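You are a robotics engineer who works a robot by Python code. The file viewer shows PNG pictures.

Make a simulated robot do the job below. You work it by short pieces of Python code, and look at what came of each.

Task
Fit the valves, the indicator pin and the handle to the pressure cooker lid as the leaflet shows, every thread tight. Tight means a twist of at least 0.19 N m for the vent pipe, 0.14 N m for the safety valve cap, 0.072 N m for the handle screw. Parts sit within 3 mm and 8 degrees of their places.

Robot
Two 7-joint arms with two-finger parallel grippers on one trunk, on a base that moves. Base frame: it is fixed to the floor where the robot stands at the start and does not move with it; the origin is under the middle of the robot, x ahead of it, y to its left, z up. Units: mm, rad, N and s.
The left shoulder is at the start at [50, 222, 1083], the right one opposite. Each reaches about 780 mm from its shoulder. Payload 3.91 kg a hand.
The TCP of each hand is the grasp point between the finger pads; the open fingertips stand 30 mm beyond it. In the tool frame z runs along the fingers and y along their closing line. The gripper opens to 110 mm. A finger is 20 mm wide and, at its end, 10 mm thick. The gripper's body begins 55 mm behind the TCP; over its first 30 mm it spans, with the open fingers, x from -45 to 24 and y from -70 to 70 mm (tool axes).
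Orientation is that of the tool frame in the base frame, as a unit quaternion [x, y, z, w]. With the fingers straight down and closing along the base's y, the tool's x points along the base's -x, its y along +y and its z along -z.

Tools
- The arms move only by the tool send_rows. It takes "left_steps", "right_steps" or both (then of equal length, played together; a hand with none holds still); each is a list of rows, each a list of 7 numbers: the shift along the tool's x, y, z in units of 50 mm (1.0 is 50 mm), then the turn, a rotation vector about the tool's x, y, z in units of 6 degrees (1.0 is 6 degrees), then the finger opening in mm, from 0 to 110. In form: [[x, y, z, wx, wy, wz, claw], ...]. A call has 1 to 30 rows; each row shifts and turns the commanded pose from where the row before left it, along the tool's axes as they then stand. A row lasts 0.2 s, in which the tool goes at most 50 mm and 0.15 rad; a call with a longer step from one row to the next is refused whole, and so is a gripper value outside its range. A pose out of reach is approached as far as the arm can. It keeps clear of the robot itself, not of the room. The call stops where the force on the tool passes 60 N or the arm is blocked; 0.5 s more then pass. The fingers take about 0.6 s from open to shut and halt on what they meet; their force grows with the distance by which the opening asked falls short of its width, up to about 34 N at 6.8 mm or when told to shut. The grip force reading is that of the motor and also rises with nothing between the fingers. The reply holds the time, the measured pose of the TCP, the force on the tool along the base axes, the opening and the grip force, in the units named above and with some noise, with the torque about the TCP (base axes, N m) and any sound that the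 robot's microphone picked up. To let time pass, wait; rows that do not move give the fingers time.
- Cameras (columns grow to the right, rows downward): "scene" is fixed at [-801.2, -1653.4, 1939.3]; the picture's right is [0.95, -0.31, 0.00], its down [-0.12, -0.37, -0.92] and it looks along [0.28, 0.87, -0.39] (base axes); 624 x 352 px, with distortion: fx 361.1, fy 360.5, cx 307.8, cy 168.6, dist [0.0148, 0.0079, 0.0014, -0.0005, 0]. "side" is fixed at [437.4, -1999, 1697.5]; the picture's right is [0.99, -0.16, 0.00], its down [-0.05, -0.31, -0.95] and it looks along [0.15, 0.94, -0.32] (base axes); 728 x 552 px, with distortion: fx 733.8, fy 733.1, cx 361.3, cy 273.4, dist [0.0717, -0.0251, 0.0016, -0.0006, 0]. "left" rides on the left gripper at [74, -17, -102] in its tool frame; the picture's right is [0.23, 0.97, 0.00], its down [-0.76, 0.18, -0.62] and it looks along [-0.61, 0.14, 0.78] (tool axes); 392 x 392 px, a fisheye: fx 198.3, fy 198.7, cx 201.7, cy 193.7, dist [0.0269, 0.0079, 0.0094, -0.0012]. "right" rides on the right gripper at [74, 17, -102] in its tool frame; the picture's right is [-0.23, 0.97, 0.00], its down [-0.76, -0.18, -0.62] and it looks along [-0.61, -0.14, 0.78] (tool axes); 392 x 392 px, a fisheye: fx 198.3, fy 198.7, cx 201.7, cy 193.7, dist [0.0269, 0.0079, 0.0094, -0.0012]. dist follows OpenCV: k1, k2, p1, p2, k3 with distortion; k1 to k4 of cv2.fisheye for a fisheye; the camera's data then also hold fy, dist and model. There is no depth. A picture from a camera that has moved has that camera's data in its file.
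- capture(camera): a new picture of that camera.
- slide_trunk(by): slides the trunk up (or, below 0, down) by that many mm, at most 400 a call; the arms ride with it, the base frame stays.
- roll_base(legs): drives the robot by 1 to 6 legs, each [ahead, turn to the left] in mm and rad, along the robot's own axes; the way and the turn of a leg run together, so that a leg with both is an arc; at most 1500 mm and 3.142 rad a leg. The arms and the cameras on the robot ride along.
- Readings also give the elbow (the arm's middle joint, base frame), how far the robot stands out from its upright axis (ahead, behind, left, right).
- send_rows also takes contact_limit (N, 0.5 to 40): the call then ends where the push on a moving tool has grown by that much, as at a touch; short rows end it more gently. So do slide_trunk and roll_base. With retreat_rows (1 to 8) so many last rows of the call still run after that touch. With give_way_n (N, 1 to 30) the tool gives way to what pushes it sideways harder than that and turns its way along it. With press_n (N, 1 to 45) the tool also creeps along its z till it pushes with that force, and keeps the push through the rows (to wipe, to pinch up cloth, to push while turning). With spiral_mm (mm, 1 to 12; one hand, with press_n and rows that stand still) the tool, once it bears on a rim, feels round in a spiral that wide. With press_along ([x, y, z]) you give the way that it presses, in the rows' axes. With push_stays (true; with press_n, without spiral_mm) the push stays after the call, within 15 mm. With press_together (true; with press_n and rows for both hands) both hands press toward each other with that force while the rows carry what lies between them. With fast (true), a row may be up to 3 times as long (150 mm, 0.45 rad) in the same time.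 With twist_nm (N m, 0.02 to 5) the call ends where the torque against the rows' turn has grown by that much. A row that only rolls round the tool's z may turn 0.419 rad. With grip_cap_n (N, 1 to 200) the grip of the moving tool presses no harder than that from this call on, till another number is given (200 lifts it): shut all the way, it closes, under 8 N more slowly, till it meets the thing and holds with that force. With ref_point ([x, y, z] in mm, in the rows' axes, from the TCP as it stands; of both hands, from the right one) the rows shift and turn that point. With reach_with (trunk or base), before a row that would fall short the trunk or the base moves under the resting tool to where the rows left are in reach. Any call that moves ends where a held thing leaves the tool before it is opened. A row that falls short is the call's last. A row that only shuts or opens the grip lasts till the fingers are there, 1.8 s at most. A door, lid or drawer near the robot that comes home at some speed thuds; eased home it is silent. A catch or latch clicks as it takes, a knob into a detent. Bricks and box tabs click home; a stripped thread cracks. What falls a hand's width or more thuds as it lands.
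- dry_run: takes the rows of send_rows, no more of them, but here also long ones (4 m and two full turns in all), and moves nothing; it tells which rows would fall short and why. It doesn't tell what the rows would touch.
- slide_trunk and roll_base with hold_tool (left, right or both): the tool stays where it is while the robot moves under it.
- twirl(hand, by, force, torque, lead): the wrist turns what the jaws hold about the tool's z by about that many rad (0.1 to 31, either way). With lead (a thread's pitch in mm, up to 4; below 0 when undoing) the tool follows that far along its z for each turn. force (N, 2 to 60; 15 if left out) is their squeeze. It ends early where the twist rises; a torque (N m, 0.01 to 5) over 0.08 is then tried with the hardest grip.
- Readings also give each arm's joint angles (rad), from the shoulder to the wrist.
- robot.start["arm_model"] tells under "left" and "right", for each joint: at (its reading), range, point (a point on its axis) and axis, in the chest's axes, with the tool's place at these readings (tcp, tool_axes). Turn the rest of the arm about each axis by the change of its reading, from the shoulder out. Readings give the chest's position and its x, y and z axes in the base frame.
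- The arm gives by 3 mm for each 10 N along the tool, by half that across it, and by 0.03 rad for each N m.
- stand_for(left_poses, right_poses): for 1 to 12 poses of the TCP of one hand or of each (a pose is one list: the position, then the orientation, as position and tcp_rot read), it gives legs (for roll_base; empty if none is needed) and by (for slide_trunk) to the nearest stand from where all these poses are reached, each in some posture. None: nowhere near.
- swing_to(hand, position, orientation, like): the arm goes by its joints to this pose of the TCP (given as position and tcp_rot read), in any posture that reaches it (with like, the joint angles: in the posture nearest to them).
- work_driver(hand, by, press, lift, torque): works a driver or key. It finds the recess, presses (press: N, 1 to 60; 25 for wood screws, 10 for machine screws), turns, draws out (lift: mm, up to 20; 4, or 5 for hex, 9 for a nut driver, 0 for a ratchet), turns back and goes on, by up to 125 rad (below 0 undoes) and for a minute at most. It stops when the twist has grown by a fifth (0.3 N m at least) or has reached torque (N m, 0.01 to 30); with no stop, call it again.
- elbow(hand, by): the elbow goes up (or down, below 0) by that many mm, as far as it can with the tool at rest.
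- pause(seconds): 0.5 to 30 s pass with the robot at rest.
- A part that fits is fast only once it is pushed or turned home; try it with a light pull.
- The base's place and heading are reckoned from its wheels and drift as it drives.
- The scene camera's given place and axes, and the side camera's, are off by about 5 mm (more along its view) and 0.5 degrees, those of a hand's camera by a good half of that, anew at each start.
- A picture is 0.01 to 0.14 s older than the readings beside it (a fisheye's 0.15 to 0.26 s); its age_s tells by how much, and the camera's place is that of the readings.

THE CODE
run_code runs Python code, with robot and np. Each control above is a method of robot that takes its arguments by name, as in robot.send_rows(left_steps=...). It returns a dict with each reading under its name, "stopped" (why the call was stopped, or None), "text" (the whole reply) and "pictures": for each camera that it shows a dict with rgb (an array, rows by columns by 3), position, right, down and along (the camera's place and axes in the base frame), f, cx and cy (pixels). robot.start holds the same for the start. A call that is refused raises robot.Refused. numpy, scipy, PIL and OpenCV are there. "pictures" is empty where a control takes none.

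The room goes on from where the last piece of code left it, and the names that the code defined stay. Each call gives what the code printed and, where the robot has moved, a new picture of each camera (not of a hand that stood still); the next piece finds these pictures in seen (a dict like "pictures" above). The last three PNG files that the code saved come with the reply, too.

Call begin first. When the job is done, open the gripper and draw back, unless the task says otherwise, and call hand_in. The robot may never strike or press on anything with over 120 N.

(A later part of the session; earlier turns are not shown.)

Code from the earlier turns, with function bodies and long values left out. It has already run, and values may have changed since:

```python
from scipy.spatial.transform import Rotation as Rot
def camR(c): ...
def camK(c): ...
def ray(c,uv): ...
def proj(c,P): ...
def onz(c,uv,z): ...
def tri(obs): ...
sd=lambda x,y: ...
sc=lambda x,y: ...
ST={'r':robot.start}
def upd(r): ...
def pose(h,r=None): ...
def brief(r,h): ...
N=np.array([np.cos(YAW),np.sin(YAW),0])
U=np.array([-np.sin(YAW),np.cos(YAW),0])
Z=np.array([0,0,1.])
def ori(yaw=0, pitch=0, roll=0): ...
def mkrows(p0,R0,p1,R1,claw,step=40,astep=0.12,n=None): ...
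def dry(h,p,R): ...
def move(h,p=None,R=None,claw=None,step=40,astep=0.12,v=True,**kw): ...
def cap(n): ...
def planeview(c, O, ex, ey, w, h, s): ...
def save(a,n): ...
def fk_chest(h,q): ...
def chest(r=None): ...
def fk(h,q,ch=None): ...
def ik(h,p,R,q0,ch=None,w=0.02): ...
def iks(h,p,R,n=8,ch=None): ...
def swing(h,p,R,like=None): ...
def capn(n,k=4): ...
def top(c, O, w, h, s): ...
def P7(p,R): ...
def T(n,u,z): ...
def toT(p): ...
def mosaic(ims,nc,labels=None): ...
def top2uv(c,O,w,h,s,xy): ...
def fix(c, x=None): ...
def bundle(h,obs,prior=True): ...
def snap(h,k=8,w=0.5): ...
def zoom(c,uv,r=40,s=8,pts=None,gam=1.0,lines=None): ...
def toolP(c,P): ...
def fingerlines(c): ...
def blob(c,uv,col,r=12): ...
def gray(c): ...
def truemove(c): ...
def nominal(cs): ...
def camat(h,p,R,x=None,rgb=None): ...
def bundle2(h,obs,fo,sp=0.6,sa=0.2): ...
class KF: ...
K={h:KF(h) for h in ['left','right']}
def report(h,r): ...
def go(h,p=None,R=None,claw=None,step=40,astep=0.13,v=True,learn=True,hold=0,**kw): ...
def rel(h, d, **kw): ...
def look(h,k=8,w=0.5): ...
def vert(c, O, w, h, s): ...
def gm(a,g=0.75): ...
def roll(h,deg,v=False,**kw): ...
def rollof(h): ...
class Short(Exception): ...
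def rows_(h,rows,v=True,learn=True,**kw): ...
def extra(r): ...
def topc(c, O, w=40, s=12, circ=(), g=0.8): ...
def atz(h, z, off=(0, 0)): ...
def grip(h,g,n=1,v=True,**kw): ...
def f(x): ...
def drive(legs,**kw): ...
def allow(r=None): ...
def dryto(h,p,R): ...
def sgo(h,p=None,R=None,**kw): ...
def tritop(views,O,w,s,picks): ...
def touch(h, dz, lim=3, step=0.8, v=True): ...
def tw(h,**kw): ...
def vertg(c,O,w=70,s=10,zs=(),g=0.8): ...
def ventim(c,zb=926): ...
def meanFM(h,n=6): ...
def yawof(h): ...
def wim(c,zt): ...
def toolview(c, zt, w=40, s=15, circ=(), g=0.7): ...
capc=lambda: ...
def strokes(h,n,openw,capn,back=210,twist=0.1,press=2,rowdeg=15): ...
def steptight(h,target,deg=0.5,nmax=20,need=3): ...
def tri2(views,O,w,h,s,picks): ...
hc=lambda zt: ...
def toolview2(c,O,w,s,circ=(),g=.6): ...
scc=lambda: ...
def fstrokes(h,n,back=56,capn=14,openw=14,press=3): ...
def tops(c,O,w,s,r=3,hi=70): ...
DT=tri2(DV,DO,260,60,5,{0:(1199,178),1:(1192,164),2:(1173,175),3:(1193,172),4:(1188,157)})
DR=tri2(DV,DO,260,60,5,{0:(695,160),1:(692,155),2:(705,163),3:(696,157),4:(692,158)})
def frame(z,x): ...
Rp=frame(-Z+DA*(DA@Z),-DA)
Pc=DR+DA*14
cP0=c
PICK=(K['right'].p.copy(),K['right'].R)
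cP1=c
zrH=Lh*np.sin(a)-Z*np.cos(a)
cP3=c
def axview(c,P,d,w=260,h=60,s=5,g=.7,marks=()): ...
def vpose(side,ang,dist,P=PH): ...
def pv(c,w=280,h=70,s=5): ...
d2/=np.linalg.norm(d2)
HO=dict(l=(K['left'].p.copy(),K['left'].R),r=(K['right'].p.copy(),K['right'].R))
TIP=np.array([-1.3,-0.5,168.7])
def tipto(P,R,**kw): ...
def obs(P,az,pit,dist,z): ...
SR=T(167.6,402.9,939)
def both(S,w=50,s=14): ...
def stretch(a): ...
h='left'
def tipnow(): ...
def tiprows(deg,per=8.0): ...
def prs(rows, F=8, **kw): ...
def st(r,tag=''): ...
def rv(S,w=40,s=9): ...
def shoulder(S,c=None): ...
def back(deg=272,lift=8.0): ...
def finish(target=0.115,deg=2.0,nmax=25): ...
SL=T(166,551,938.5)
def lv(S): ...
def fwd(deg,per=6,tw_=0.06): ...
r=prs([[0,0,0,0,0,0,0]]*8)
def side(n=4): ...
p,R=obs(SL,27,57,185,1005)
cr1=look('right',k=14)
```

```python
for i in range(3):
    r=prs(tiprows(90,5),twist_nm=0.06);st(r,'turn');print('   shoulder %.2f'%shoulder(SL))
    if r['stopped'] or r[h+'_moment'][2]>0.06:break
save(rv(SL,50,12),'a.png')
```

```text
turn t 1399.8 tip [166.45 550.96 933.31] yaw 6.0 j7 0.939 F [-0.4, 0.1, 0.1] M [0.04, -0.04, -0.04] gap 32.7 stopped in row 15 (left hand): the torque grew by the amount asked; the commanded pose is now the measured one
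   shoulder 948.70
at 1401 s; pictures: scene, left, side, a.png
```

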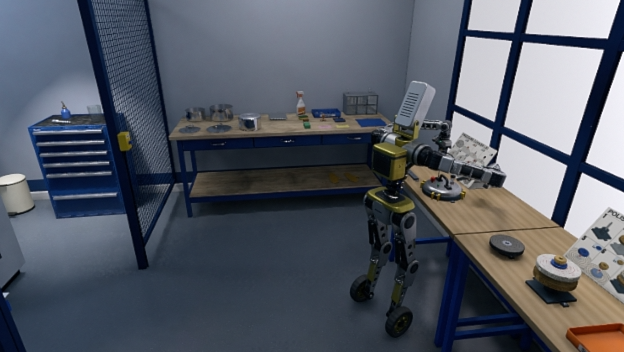

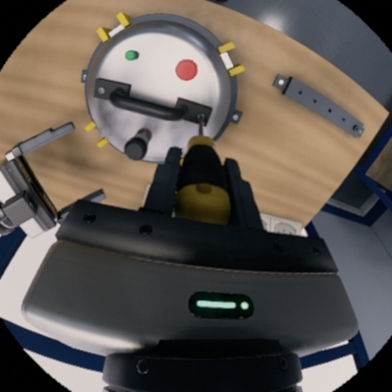

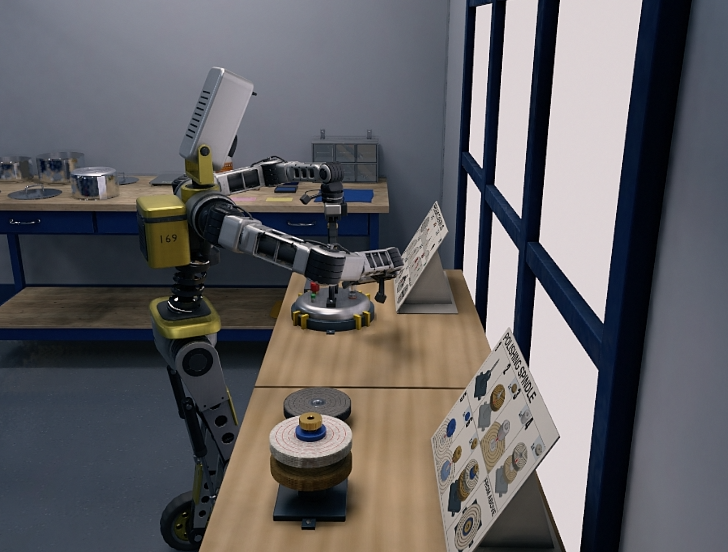

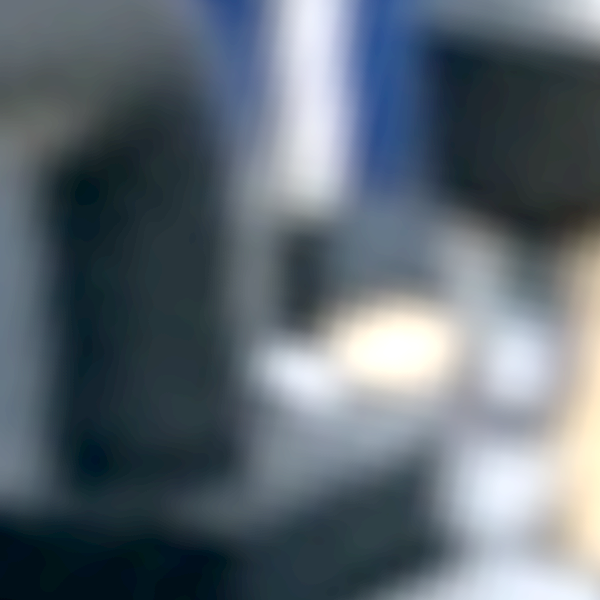

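```python
r=prs([[0,0,0,0,0,0,0]]*8);st(r,'press')
L=finish(target=0.11,nmax=24)
print('   shoulder %.2f'%shoulder(SL))
```

```text
press t 1402.5 tip [166.58 550.98 933.31] yaw 6.0 j7 0.939 F [-0.5, 0.16, 6.75] M [0.06, 0.02, 0.0] gap 32.7 
0 yaw 4.0 [0.01, 0.0] Fz 6.7 7.2 z 1102.0 gap 32.7  
1 yaw 2.1 [0.04, 0.01] Fz 7.9 7.9 z 1102.0 gap 32.7  
2 yaw 0.3 [0.05, 0.01] Fz 7.5 8.3 z 1102.0 gap 32.7  
3 yaw -2.1 [0.07, 0.0] Fz 7.7 7.2 z 1102.0 gap 32.7  
4 yaw -3.8 [0.06, 0.04] Fz 6.9 7.7 z 1101.9 gap 32.7  
5 yaw -6.0 [0.06, 0.03] Fz 6.5 6.7 z 1101.9 gap 32.7  
6 yaw -7.7 [0.07, 0.05] Fz 5.2 5.5 z 1101.9 gap 32.7  
7 yaw -10.1 [0.1, 0.07] Fz 7.1 6.1 z 1101.8 gap 32.7  
8 yaw -11.9 [0.05, 0.04] Fz 6.0 7.3 z 1101.8 gap 32.7  
9 yaw -14.0 [0.08, 0.03] Fz 7.3 7.5 z 1102.6 gap 32.7  
10 yaw -15.8 [0.11, 0.04] Fz 5.9 7.3 z 1102.6 gap 32.7  
11 yaw -17.9 [0.03, 0.09] Fz 4.8 4.9 z 1102.6 gap 32.7  
12 yaw -19.8 [0.08, 0.04] Fz 5.2 5.6 z 1102.4 gap 32.7  
13 yaw -22.1 [0.07, 0.06] Fz 7.0 6.3 z 1102.4 gap 32.7  
14 yaw -23.8 [0.12, 0.09] Fz 6.7 7.5 z 1102.4 gap 32.7  
15 yaw -26.0 [0.09, 0.1] Fz 7.3 7.2 z 1102.4 gap 32.7  
16 yaw -28.0 [0.11, 0.06] Fz 7.4 7.5 z 1102.4 gap 32.7  
17 yaw -29.9 [0.1, 0.01] Fz 7.8 6.7 z 1100.9 gap 32.7  
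18 yaw -31.9 [0.15, 0.01] Fz 7.2 7.7 z 1101.3 gap 32.7  
19 yaw -34.0 [0.12, 0.05] Fz 6.9 6.8 z 1101.3 gap 32.7  
20 yaw -35.9 [0.13, 0.06] Fz 8.2 7.1 z 1101.6 gap 32.7  
21 yaw -37.7 [0.13, 0.09] Fz 8.1 7.8 z 1102.6 gap 32.7  
22 yaw -40.1 [0.09, 0.1] Fz 9.2 7.2 z 1102.6 gap 32.7  
23 yaw -41.9 [0.12, 0.08] Fz 7.8 8.0 z 1101.9 gap 32.7  
   shoulder 948.47
at 1422 s; pictures: scene, left, side
```

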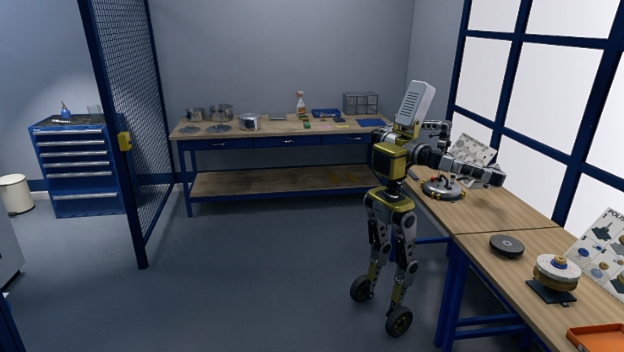

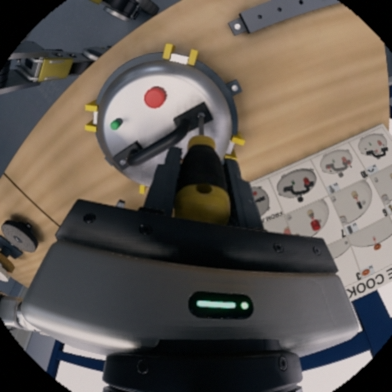

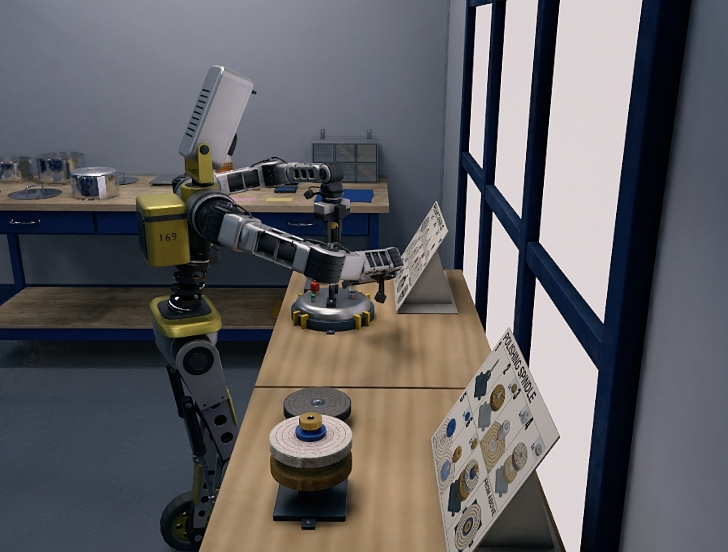

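```python
print([k for k in ST['r'].keys()])
rel(h,[0,0,14],step=3,v=False)
rel(h,[0,0,76],step=15,v=False)
K[h].reset()
for i in range(3): rows_(h,[[0,0,0,0,0,0,0]],v=False)
c2=look('right',k=14);print(toT(tipnow()))
p,R=obs(SR,27,57,66,990)
sgo('right',T(215,325,1008),R,step=12,contact_limit=4)
sgo('right',p,R,step=10,contact_limit=4)
RL=ori(-47.5)
tipto(T(167.3,403,1020),RL,step=30)
tipto(T(167.3,403,944),RL,step=8,contact_limit=4)
save(mosaic([lv(SR-Z*3),rv(SR,36,18)],2),'a.png')
save(mosaic([stretch(vert(cr1,SL,50,50,12)),stretch(vert(c2,SL,50,50,12))],2),'b.png')
```

```text
['stopped', 'text', 'time', 'left_position', 'left_tcp_rot', 'left_force', 'left_mean force', 'left_moment', 'left_finger_gap', 'left_gripper_force', 'left_joint angles', 'left_elbow', 'right_position', 'right_tcp_rot', 'right_force', 'right_mean force', 'right_moment', 'right_finger_gap', 'right_gripper_force', 'right_joint angles', 'right_elbow', 'trunk travel left (down, up)', 'robot x, y, heading', 'stands out', 'chest position', 'chest axes', 'pictures']
[ 164.9   548.31 1021.1 ]
r t 1430.6 cmd [ 709.61  -57.76 1007.83] read [ 709.3  -57.8 1007.3] F [-0.1, 0.3, 0.0] M [0.01, -0.02, 0.0] gap 100.2 gf 0.1 
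r t 1432.4 cmd [712.13 -31.   990.19] read [711.7 -31.2 990.9] F [-0.1, -0.3, 0.1] M [-0.06, 0.0, -0.02] gap 100.2 gf 0.1 
l t 1433.9 cmd [ 676.95   29.95 1187.35] read [ 677.4   31.  1186.5] F [0.5, -1.3, -0.9] M [0.01, 0.03, 0.01] gap 32.7 gf 31.3 
l t 1437.3 cmd [ 677.51   29.08 1112.35] read [ 678.8   29.3 1111.9] F [0.2, -0.6, -0.4] M [0.02, 0.02, -0.01] gap 32.7 gf 31.7
at 1438 s; pictures: scene, right, left, side, a.png, b.png
```

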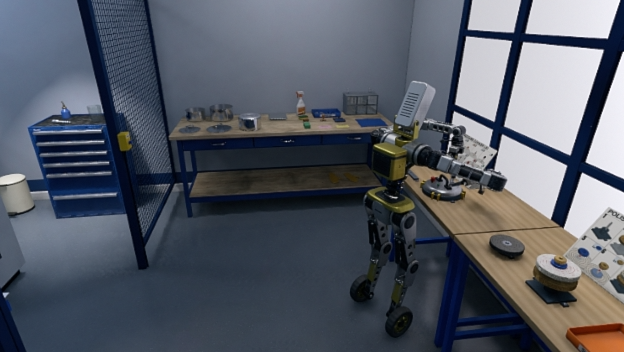

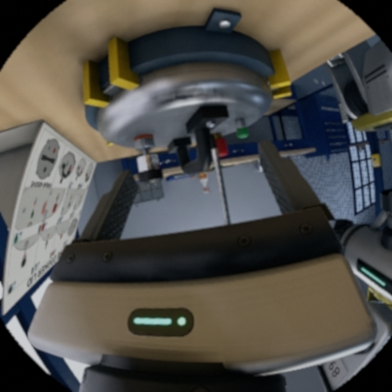

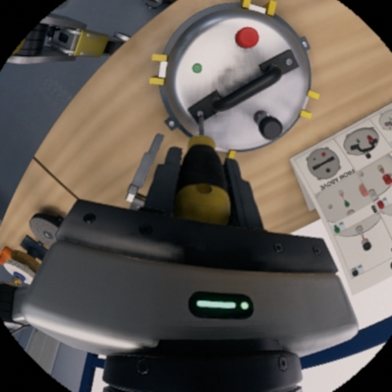

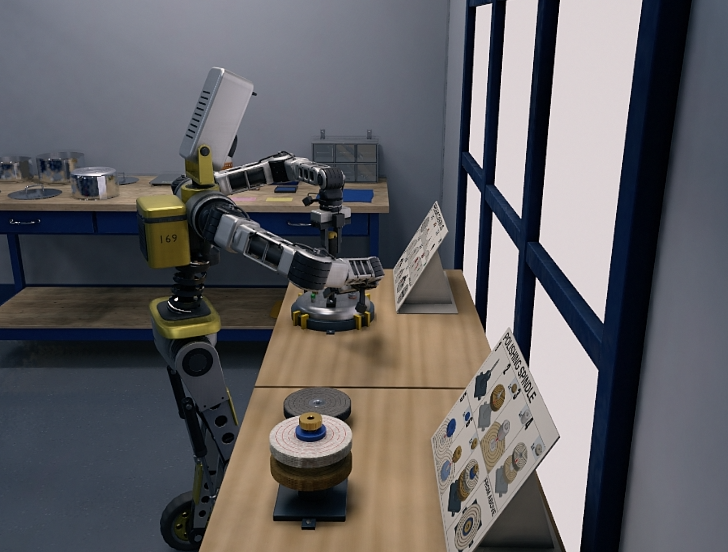

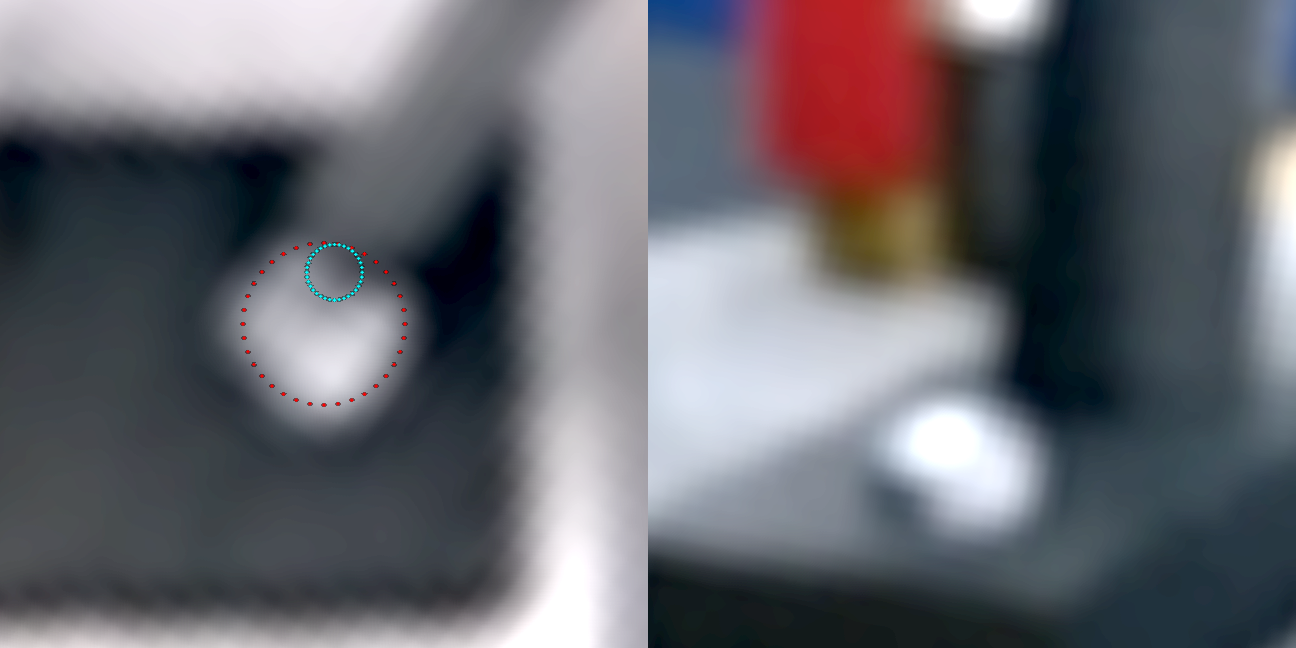

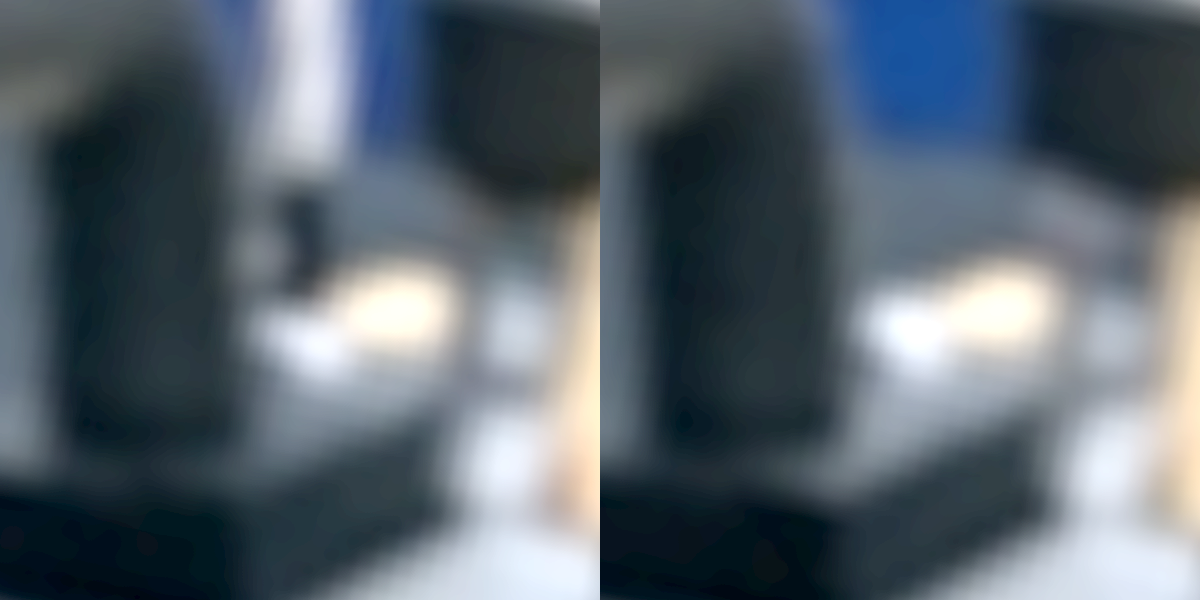

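```python
rel(h,-1.4*N-1.2*U,v=False)
i0=rv(SR,36,16)
r=rel(h,[0,0,-9],step=1.5,contact_limit=4,v=False);st(r,'down')
r=prs([[0,0,0,0,0,0,0]]*8);st(r,'press');sh=shoulder(SR);print(sh,side())
if sh<949.2:
    for i in range(6):
        r=rows_(h,tiprows(1.5),v=False,learn=False);st(r,i)
        if r[h+'_moment'][2]>=0.1:break
save(mosaic([i0,rv(SR,36,16)],2),'a.png')
```

```text
down t 1440.8 tip [165.46 400.96 934.5 ] yaw -47.7 j7 0.23 F [0.3, -0.2, -0.2] M [-0.02, -0.01, 0.05] gap 32.7 
press t 1442.6 tip [167.22 400.81 933.2 ] yaw -47.6 j7 0.23 F [0.24, 0.49, 5.52] M [0.1, -0.05, 0.02] gap 32.7 
947.9724717806258 [0.21 0.47 0.  ]
0 t 1444.8 tip [167.36 402.68 933.11] yaw -48.8 j7 0.208 F [-0.2, 0.1, 7.0] M [0.08, 0.01, 0.14] gap 32.7
at 1445 s; pictures: scene, left, side, a.png
```

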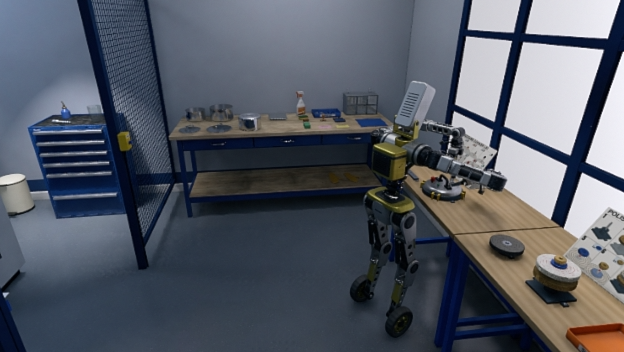

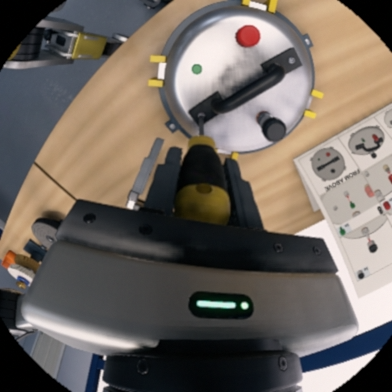

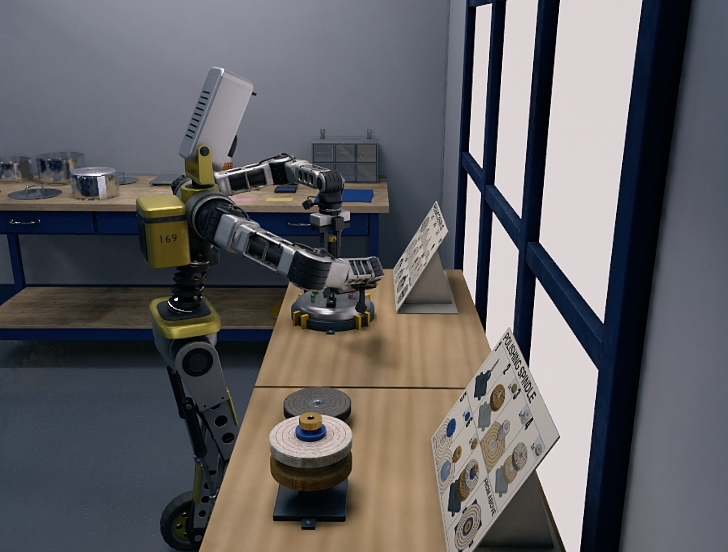

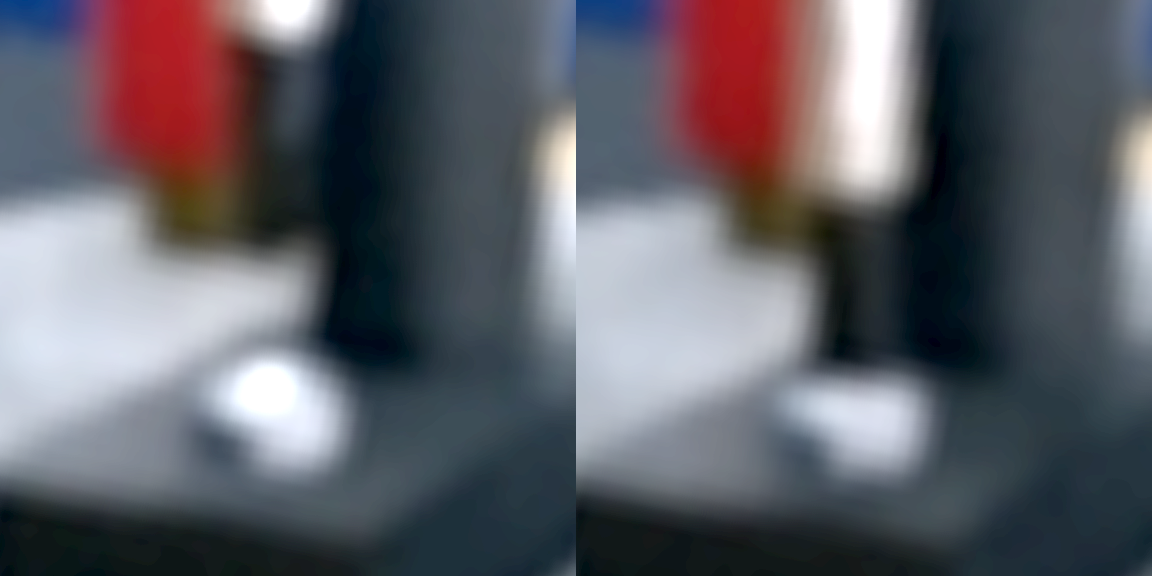

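```python
rel(h,[0,0,14],step=3,v=False)
rel(h,[0,0,76],step=15,v=False)
K[h].reset()
for i in range(2): rows_(h,[[0,0,0,0,0,0,0]],v=False)
sgo('right',K['right'].p+Rot.from_euler('z',27,degrees=True).apply(U)*(-90)+Z*40,None,step=20,claw=52)
pr0=HO['r'][0]-zrH*70+Z*140
sgo('right',pr0-U*40,HO['r'][1],step=25)
sgo('left',HO['l'][0]+Z*140,HO['l'][1],step=15,astep=0.06)
r=upd(robot.slide_trunk(by=-140))
for k_ in K:K[k_].reset()
print(r['chest position'],extra(r))
sgo('left',HO['l'][0],HO['l'][1]);sgo('left',HO['l'][0],HO['l'][1])
sgo('right',HO['r'][0]-zrH*60,HO['r'][1],step=15)
c=look('right');save(toolview2(c,[20,0,82],240,4,circ=[(0,0,82,13),(116,0,78,2)]),'a.png')
```

```text
r t 1450.1 cmd [ 738.   -117.3  1030.46] read [ 738.1 -117.6 1031.2] F [0.0, -0.6, -0.1] M [-0.05, -0.02, 0.02] gap 52.5 gf 0.0 
r t 1452.4 cmd [ 704.7  -184.36 1237.55] read [ 704.7 -183.8 1237.6] F [0.7, -0.1, -0.2] M [-0.04, -0.03, -0.01] gap 52.5 gf 0.1 
l t 1456.2 cmd [ 686.7   -49.09 1198.59] read [ 685.9  -49.2 1198.6] F [-0.4, -0.3, -0.7] M [0.03, 0.03, -0.01] gap 32.7 gf 31.1 
[281.7, 27.7, 1094.7] 
l t 1459.0 cmd [ 687.59  -48.81 1057.84] read [ 687.6  -48.6 1057.1] F [-0.2, 0.5, -0.7] M [0.03, 0.05, 0.01] gap 32.7 gf 32.1 
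l t 1459.5 cmd [ 687.71  -49.12 1058.49] read [ 688.   -49.4 1058.5] F [0.9, 0.1, 0.0] M [0.04, 0.0, -0.02] gap 32.7 gf 31.5 
r t 1460.8 cmd [ 710.17 -139.76 1088.96] read [ 709.8 -140.  1088.2] F [-0.3, 1.0, -1.0] M [0.01, -0.03, -0.03] gap 52.5 gf 0.1
at 1461 s; pictures: scene, right, left, side, a.png
```

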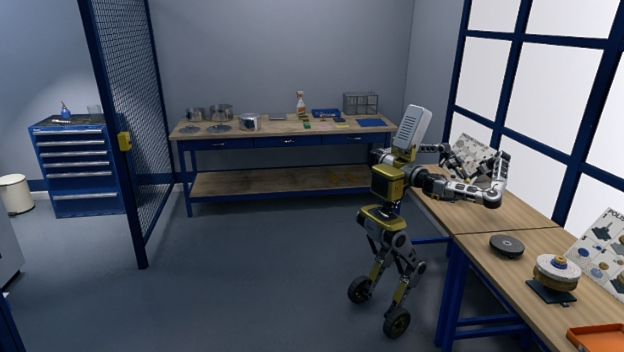

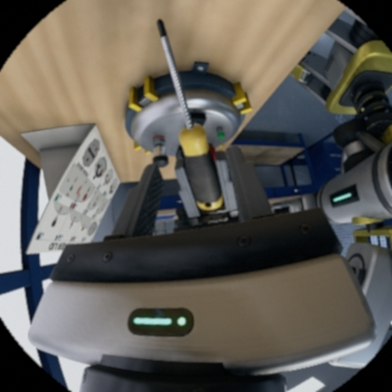

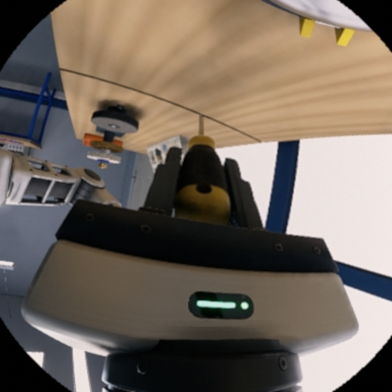

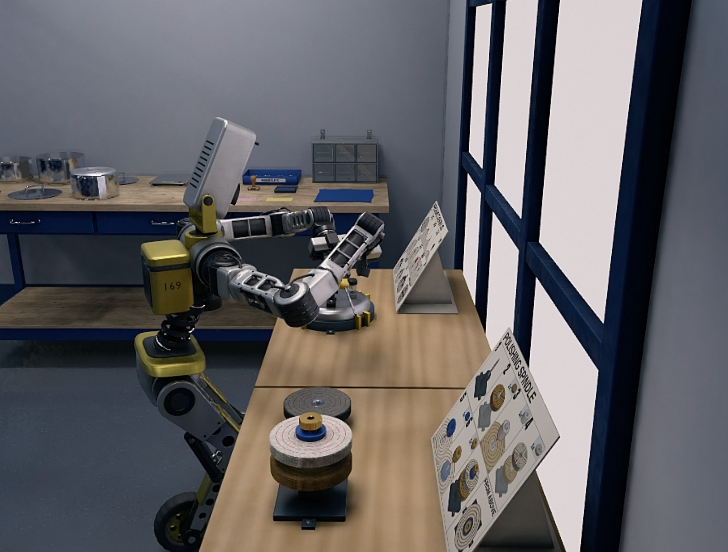

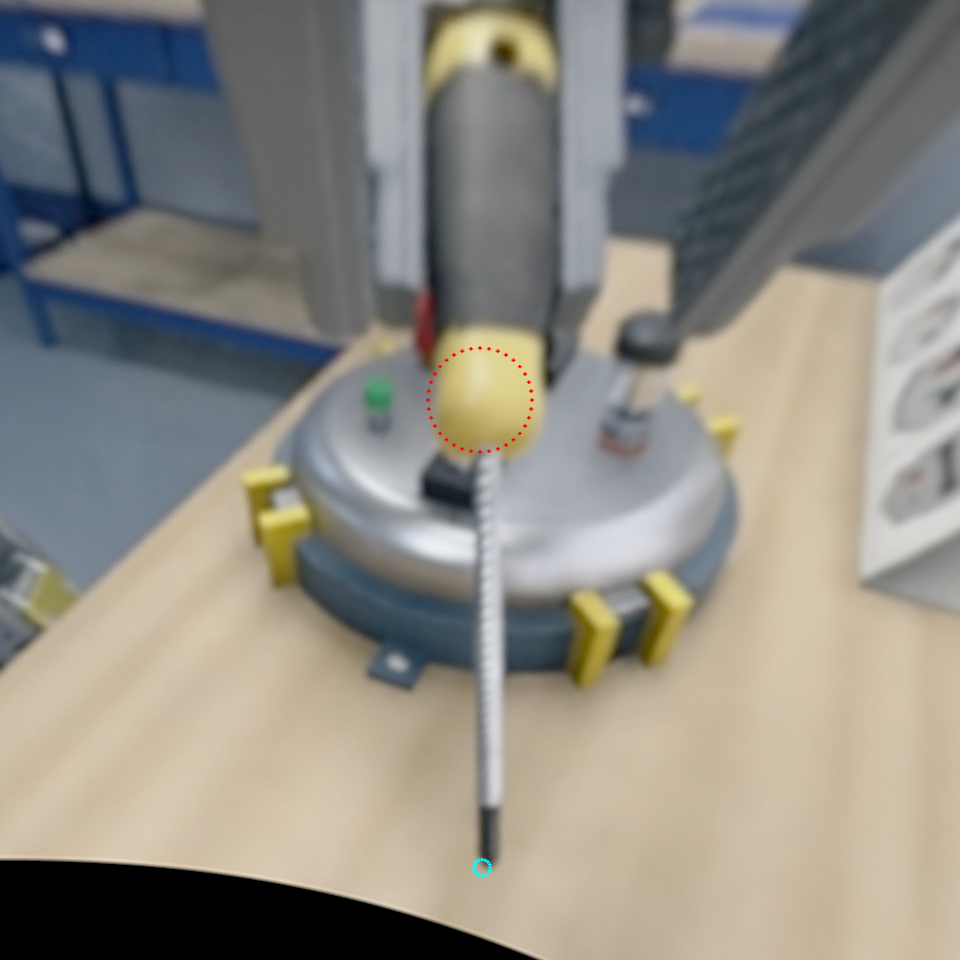

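```python
pR=HO['r'][0]+HO['r'][1].apply([0,-2,0])
go('right',pR-zrH*40,HO['r'][1],step=10)
r=go('right',pR,HO['r'][1],step=5,contact_limit=4)
c=look('right');i0=toolview2(c,[20,0,18],240,3)
r=grip('right',0,grip_cap_n=10);r=grip('right',0,n=3);report('left',r)
r=grip('right',0,grip_cap_n=200);r=grip('right',0,n=3);report('left',r)
c=look('right');save(mosaic([toolview2(cP3,[20,0,18],240,3),toolview2(c,[20,0,18],240,3)],2),'a.png')
```

```text
r t 1462.1 cmd [ 709.41 -126.17 1074.24] read [ 709.9 -125.4 1073.9] F [0.2, 0.3, -0.3] M [0.0, 0.0, -0.05] gap 52.5 gf 0.0 
r t 1464.2 cmd [ 702.5  -101.89 1043.48] read [ 702.2 -102.3 1043. ] F [-0.6, 0.5, -0.3] M [0.01, -0.02, 0.0] gap 52.5 gf 0.0 
r t 1466.8 cmd [ 702.5  -101.89 1043.48] read [ 702.3 -102.3 1043.3] F [-0.12, -0.1, 0.01] M [0.02, 0.05, -0.06] gap 26.6 gf 9.8 
r t 1467.5 cmd [ 702.5  -101.89 1043.48] read [ 702.2 -102.4 1043.3] F [-0.4, -0.12, 0.07] M [0.03, -0.01, -0.02] gap 26.6 gf 9.4 
l t 1467.5 cmd [ 687.71  -49.12 1058.49] read [ 688.1  -49.4 1058.4] F [0.52, 0.26, -1.04] M [0.04, -0.02, 0.01] gap 32.7 gf 31.3 
r t 1468.3 cmd [ 702.5  -101.89 1043.48] read [ 702.2 -101.4 1042.7] F [-0.29, -0.05, 0.46] M [0.05, 0.15, -0.01] gap 26.3 gf 32.3 
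r t 1469.0 cmd [ 702.5  -101.89 1043.48] read [ 702.3 -101.4 1042.6] F [-0.12, -0.12, 1.39] M [0.03, 0.12, -0.03] gap 26.3 gf 32.2 
l t 1469.0 cmd [ 687.71  -49.12 1058.49] read [ 688.2  -49.7 1058.9] F [0.23, 0.26, -2.07] M [0.07, -0.1, 0.02] gap 32.7 gf 31.7
at 1470 s; pictures: scene, right, side, a.png
```

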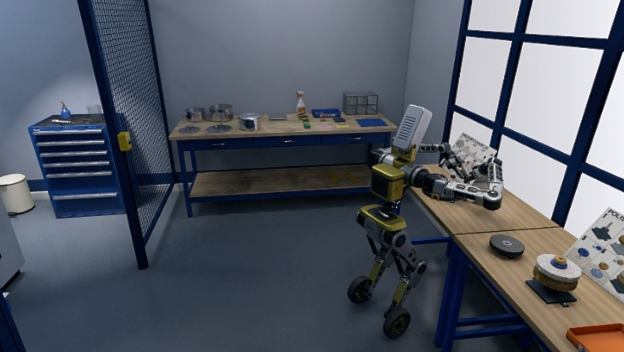

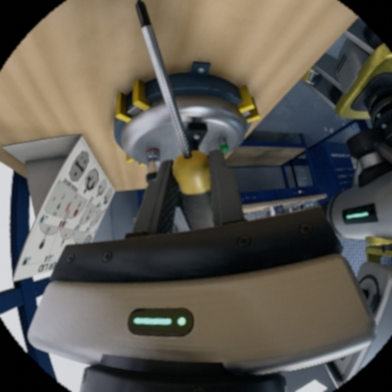

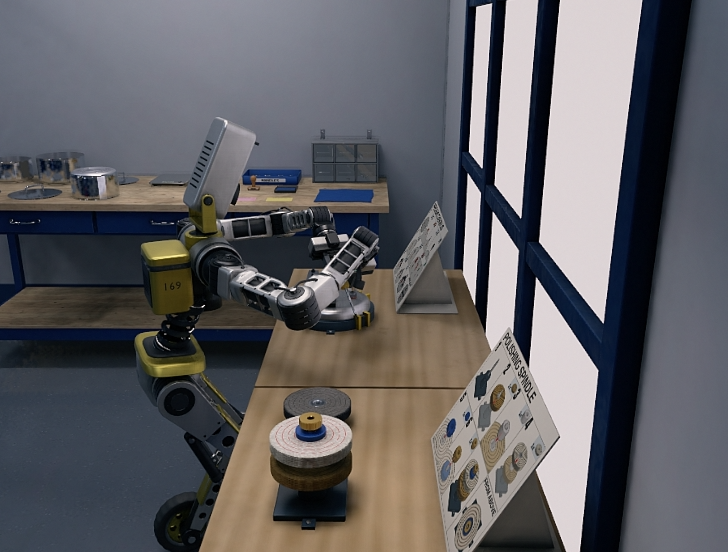

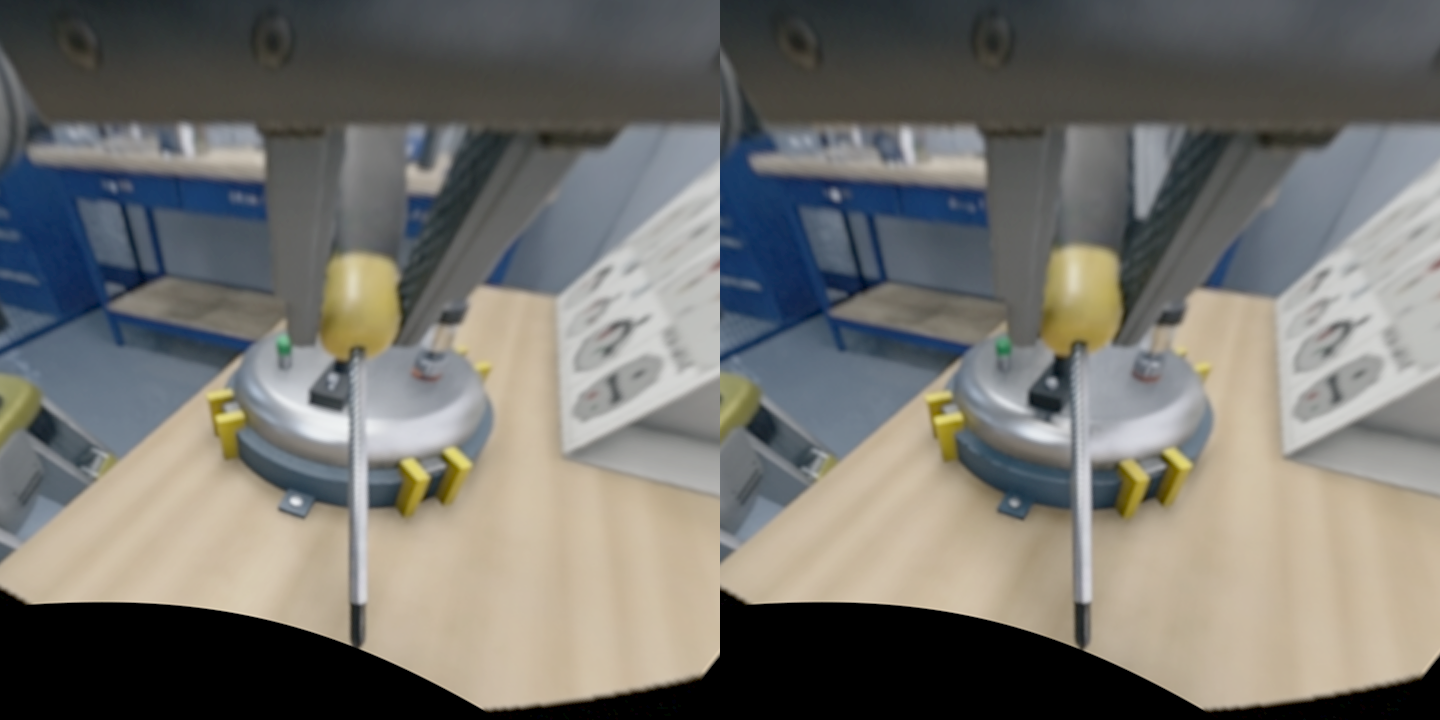

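```python
r=grip('left',54,n=2);report('right',r)
go('left',HO['l'][0]-d2*110,HO['l'][1],step=12)
c=look('right');save(mosaic([toolview2(cP3,[20,0,18],240,3),toolview2(c,[20,0,18],240,3)],2),'a.png');report('right',ST['r'])
sgo('left',T(150,620,1110),ori(-40),astep=0.1)
```

```text
l t 1470.3 cmd [ 687.71  -49.12 1058.49] read [ 687.8  -49.4 1059.9] F [-0.1, -0.03, -0.69] M [0.03, 0.02, -0.01] gap 53.7 gf 0.0 
r t 1470.3 cmd [ 702.5  -101.89 1043.48] read [ 701.9 -101.4 1042.8] F [-0.11, -0.23, 0.25] M [-0.02, -0.03, 0.01] gap 26.3 gf 32.0 
l t 1472.7 cmd [ 665.69   34.99 1126.04] read [ 665.9   34.7 1126.4] F [0.1, 0.3, -0.6] M [0.0, 0.0, -0.03] gap 53.7 gf 0.1 
r t 1473.2 cmd [ 702.5  -101.89 1043.48] read [ 701.9 -101.5 1043. ] F [-0.07, 0.27, 0.01] M [-0.02, 0.02, -0.02] gap 26.3 gf 32.2 
l t 1475.9 cmd [ 698.56  244.1  1110.16] read [ 698.2  244.1 1110.2] F [-0.3, -0.8, -0.2] M [-0.01, 0.02, -0.01] gap 53.7 gf 0.0
at 1476 s; pictures: scene, left, side, a.png
```

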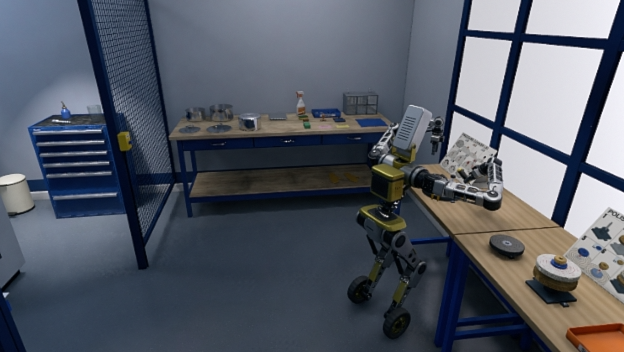

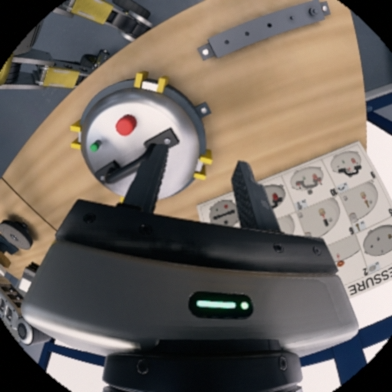

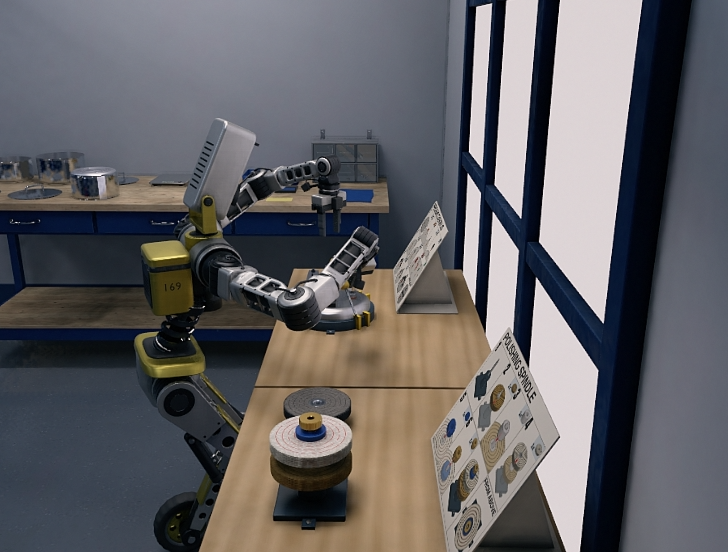

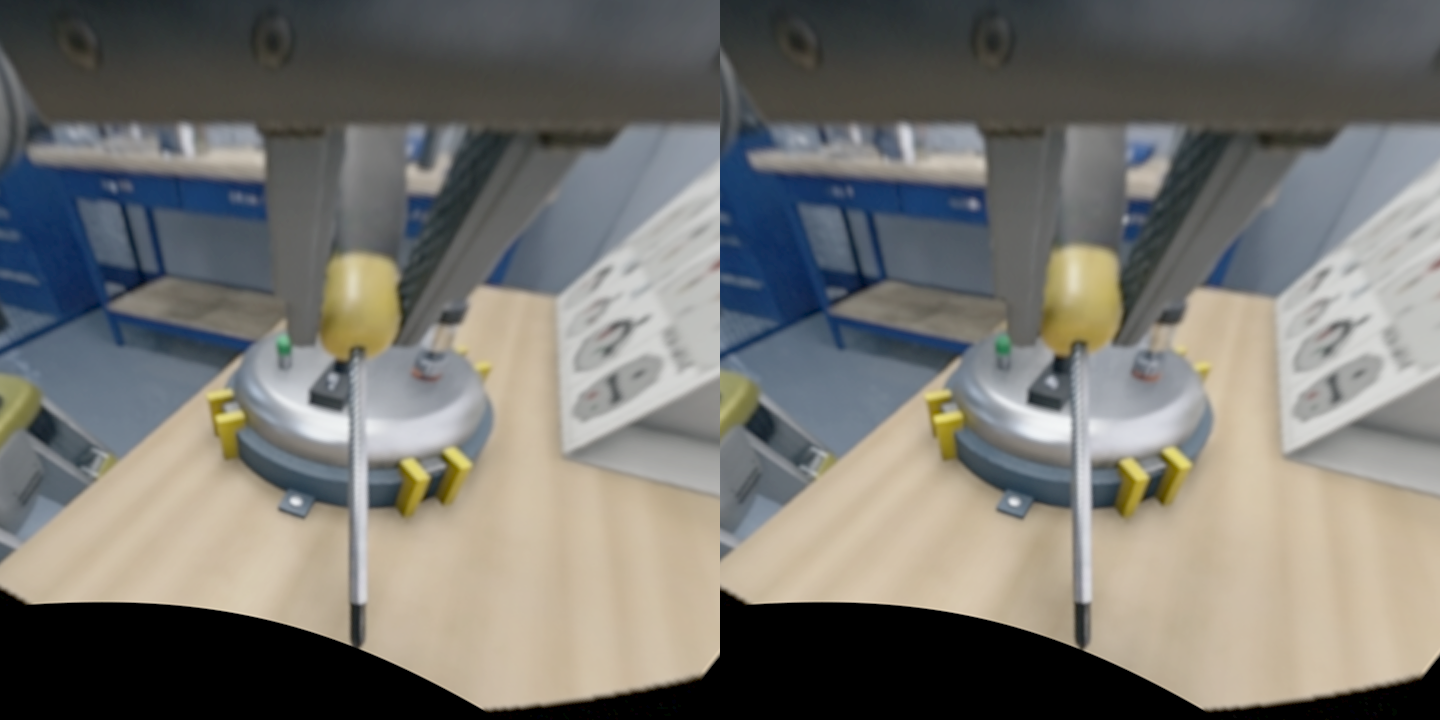

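```python
sgo('right',T(370,330,1040),Rp,step=20,astep=0.07)
sgo('right',PICK[0]+Z*25,PICK[1],step=25)
r=go('right',PICK[0]+Z*4,PICK[1],step=4,contact_limit=4)
r=touch('right',7.0,lim=3.5,step=0.7)
print(meanFM('right',3))
c=look('right');save(mosaic([toolview2(cP1,[20,0,18],240,3),toolview2(c,[20,0,18],240,3)],2),'a.png')
```

```text
r t 1478.5 cmd [ 862.93  -79.79 1040.03] read [ 862.8  -78.8 1040.1] F [0.0, 0.8, 0.4] M [-0.02, -0.02, -0.03] gap 26.3 gf 32.1 
r t 1479.9 cmd [877.65 -68.66 918.93] read [877.3 -68.2 918.8] F [0.3, 0.4, -0.3] M [-0.01, 0.0, 0.03] gap 26.3 gf 32.1 
r t 1481.4 cmd [878.11 -68.68 897.75] read [878.8 -67.8 896.9] F [-1.1, -0.3, 0.9] M [-0.02, -0.01, -0.05] gap 26.3 gf 31.7 
r t 1483.6 cmd [878.11 -68.68 890.75] read [876.4 -69.  892.5] F [-0.5, -0.9, 2.8] M [-0.02, 0.04, 0.02] gap 26.3 gf 33.1 
(array([-1.11, -0.71,  3.07]), [0.01, 0.02, 0.03])
at 1486 s; pictures: scene, right, side, a.png
```

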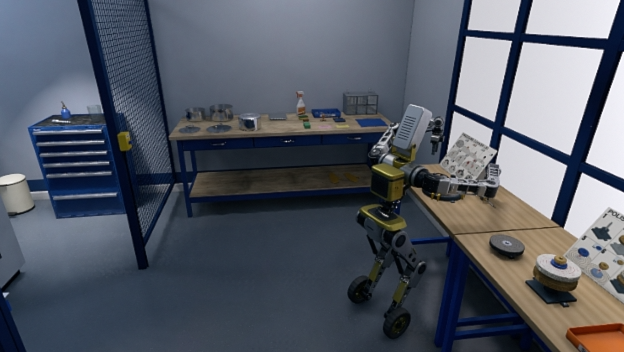

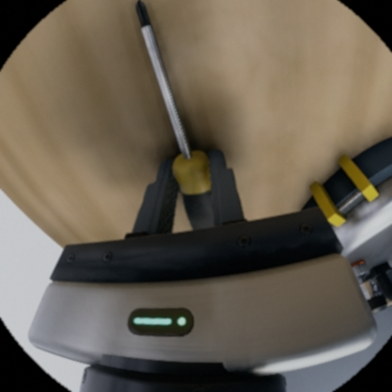

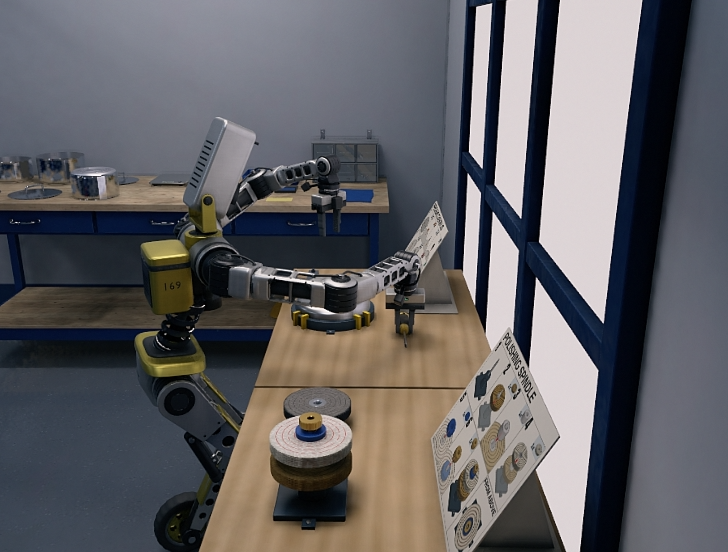

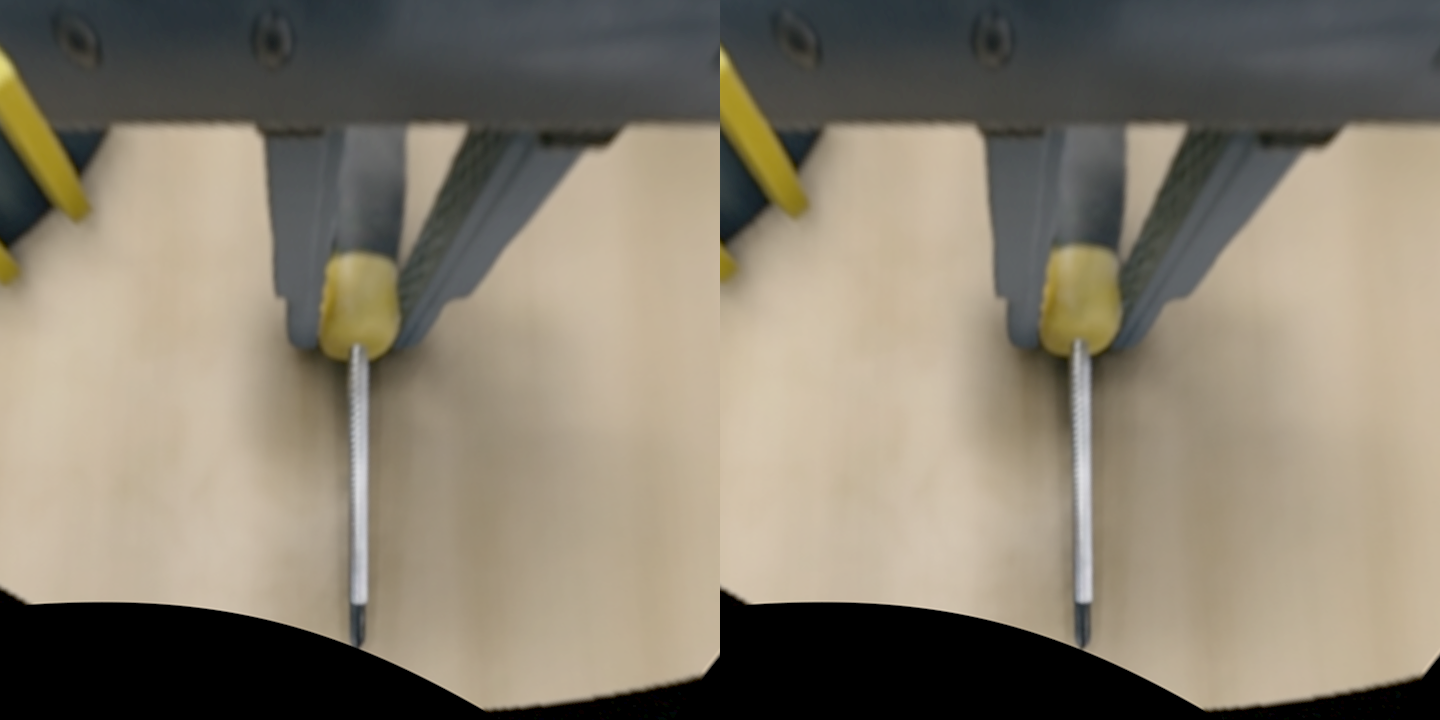

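```python
rel('right',[0,0,1.2],v=False)
grip('right',31,n=3);grip('right',42,n=3)
c1=look('right',w=1.5)
grip('right',55,n=2)
go('right',T(382.7,342,950),Rp,step=8)
c=look('right',w=2)
save(mosaic([topc(cP0,T(382.7,330,878),w=240,s=3,circ=[(DT,3),(DR,3),(Pc,13)]),topc(c,T(382.7,330,878),w=240,s=3,circ=[(DT,3),(DR,3),(Pc,13)])],2),'a.png')
```

```text
r t 1487.1 cmd [878.11 -68.68 891.95] read [876.5 -69.  892.5] F [0.05, 0.07, 0.26] M [-0.01, 0.02, -0.02] gap 31.0 gf 0.0 
r t 1488.1 cmd [878.11 -68.68 891.95] read [876.5 -69.  892.6] F [0.1, -0.26, 0.24] M [0.0, 0.03, -0.01] gap 42.5 gf 0.1 
r t 1490.4 cmd [878.11 -68.68 891.95] read [876.5 -69.  892.5] F [0.16, 0.29, 0.38] M [0.01, -0.01, 0.04] gap 55.2 gf 0.0 
r t 1492.4 cmd [877.82 -71.12 950.06] read [878.  -71.3 950.2] F [-0.1, -0.5, 0.2] M [0.04, 0.02, 0.0] gap 55.2 gf 0.0
at 1494 s; pictures: scene, right, side, a.png
```

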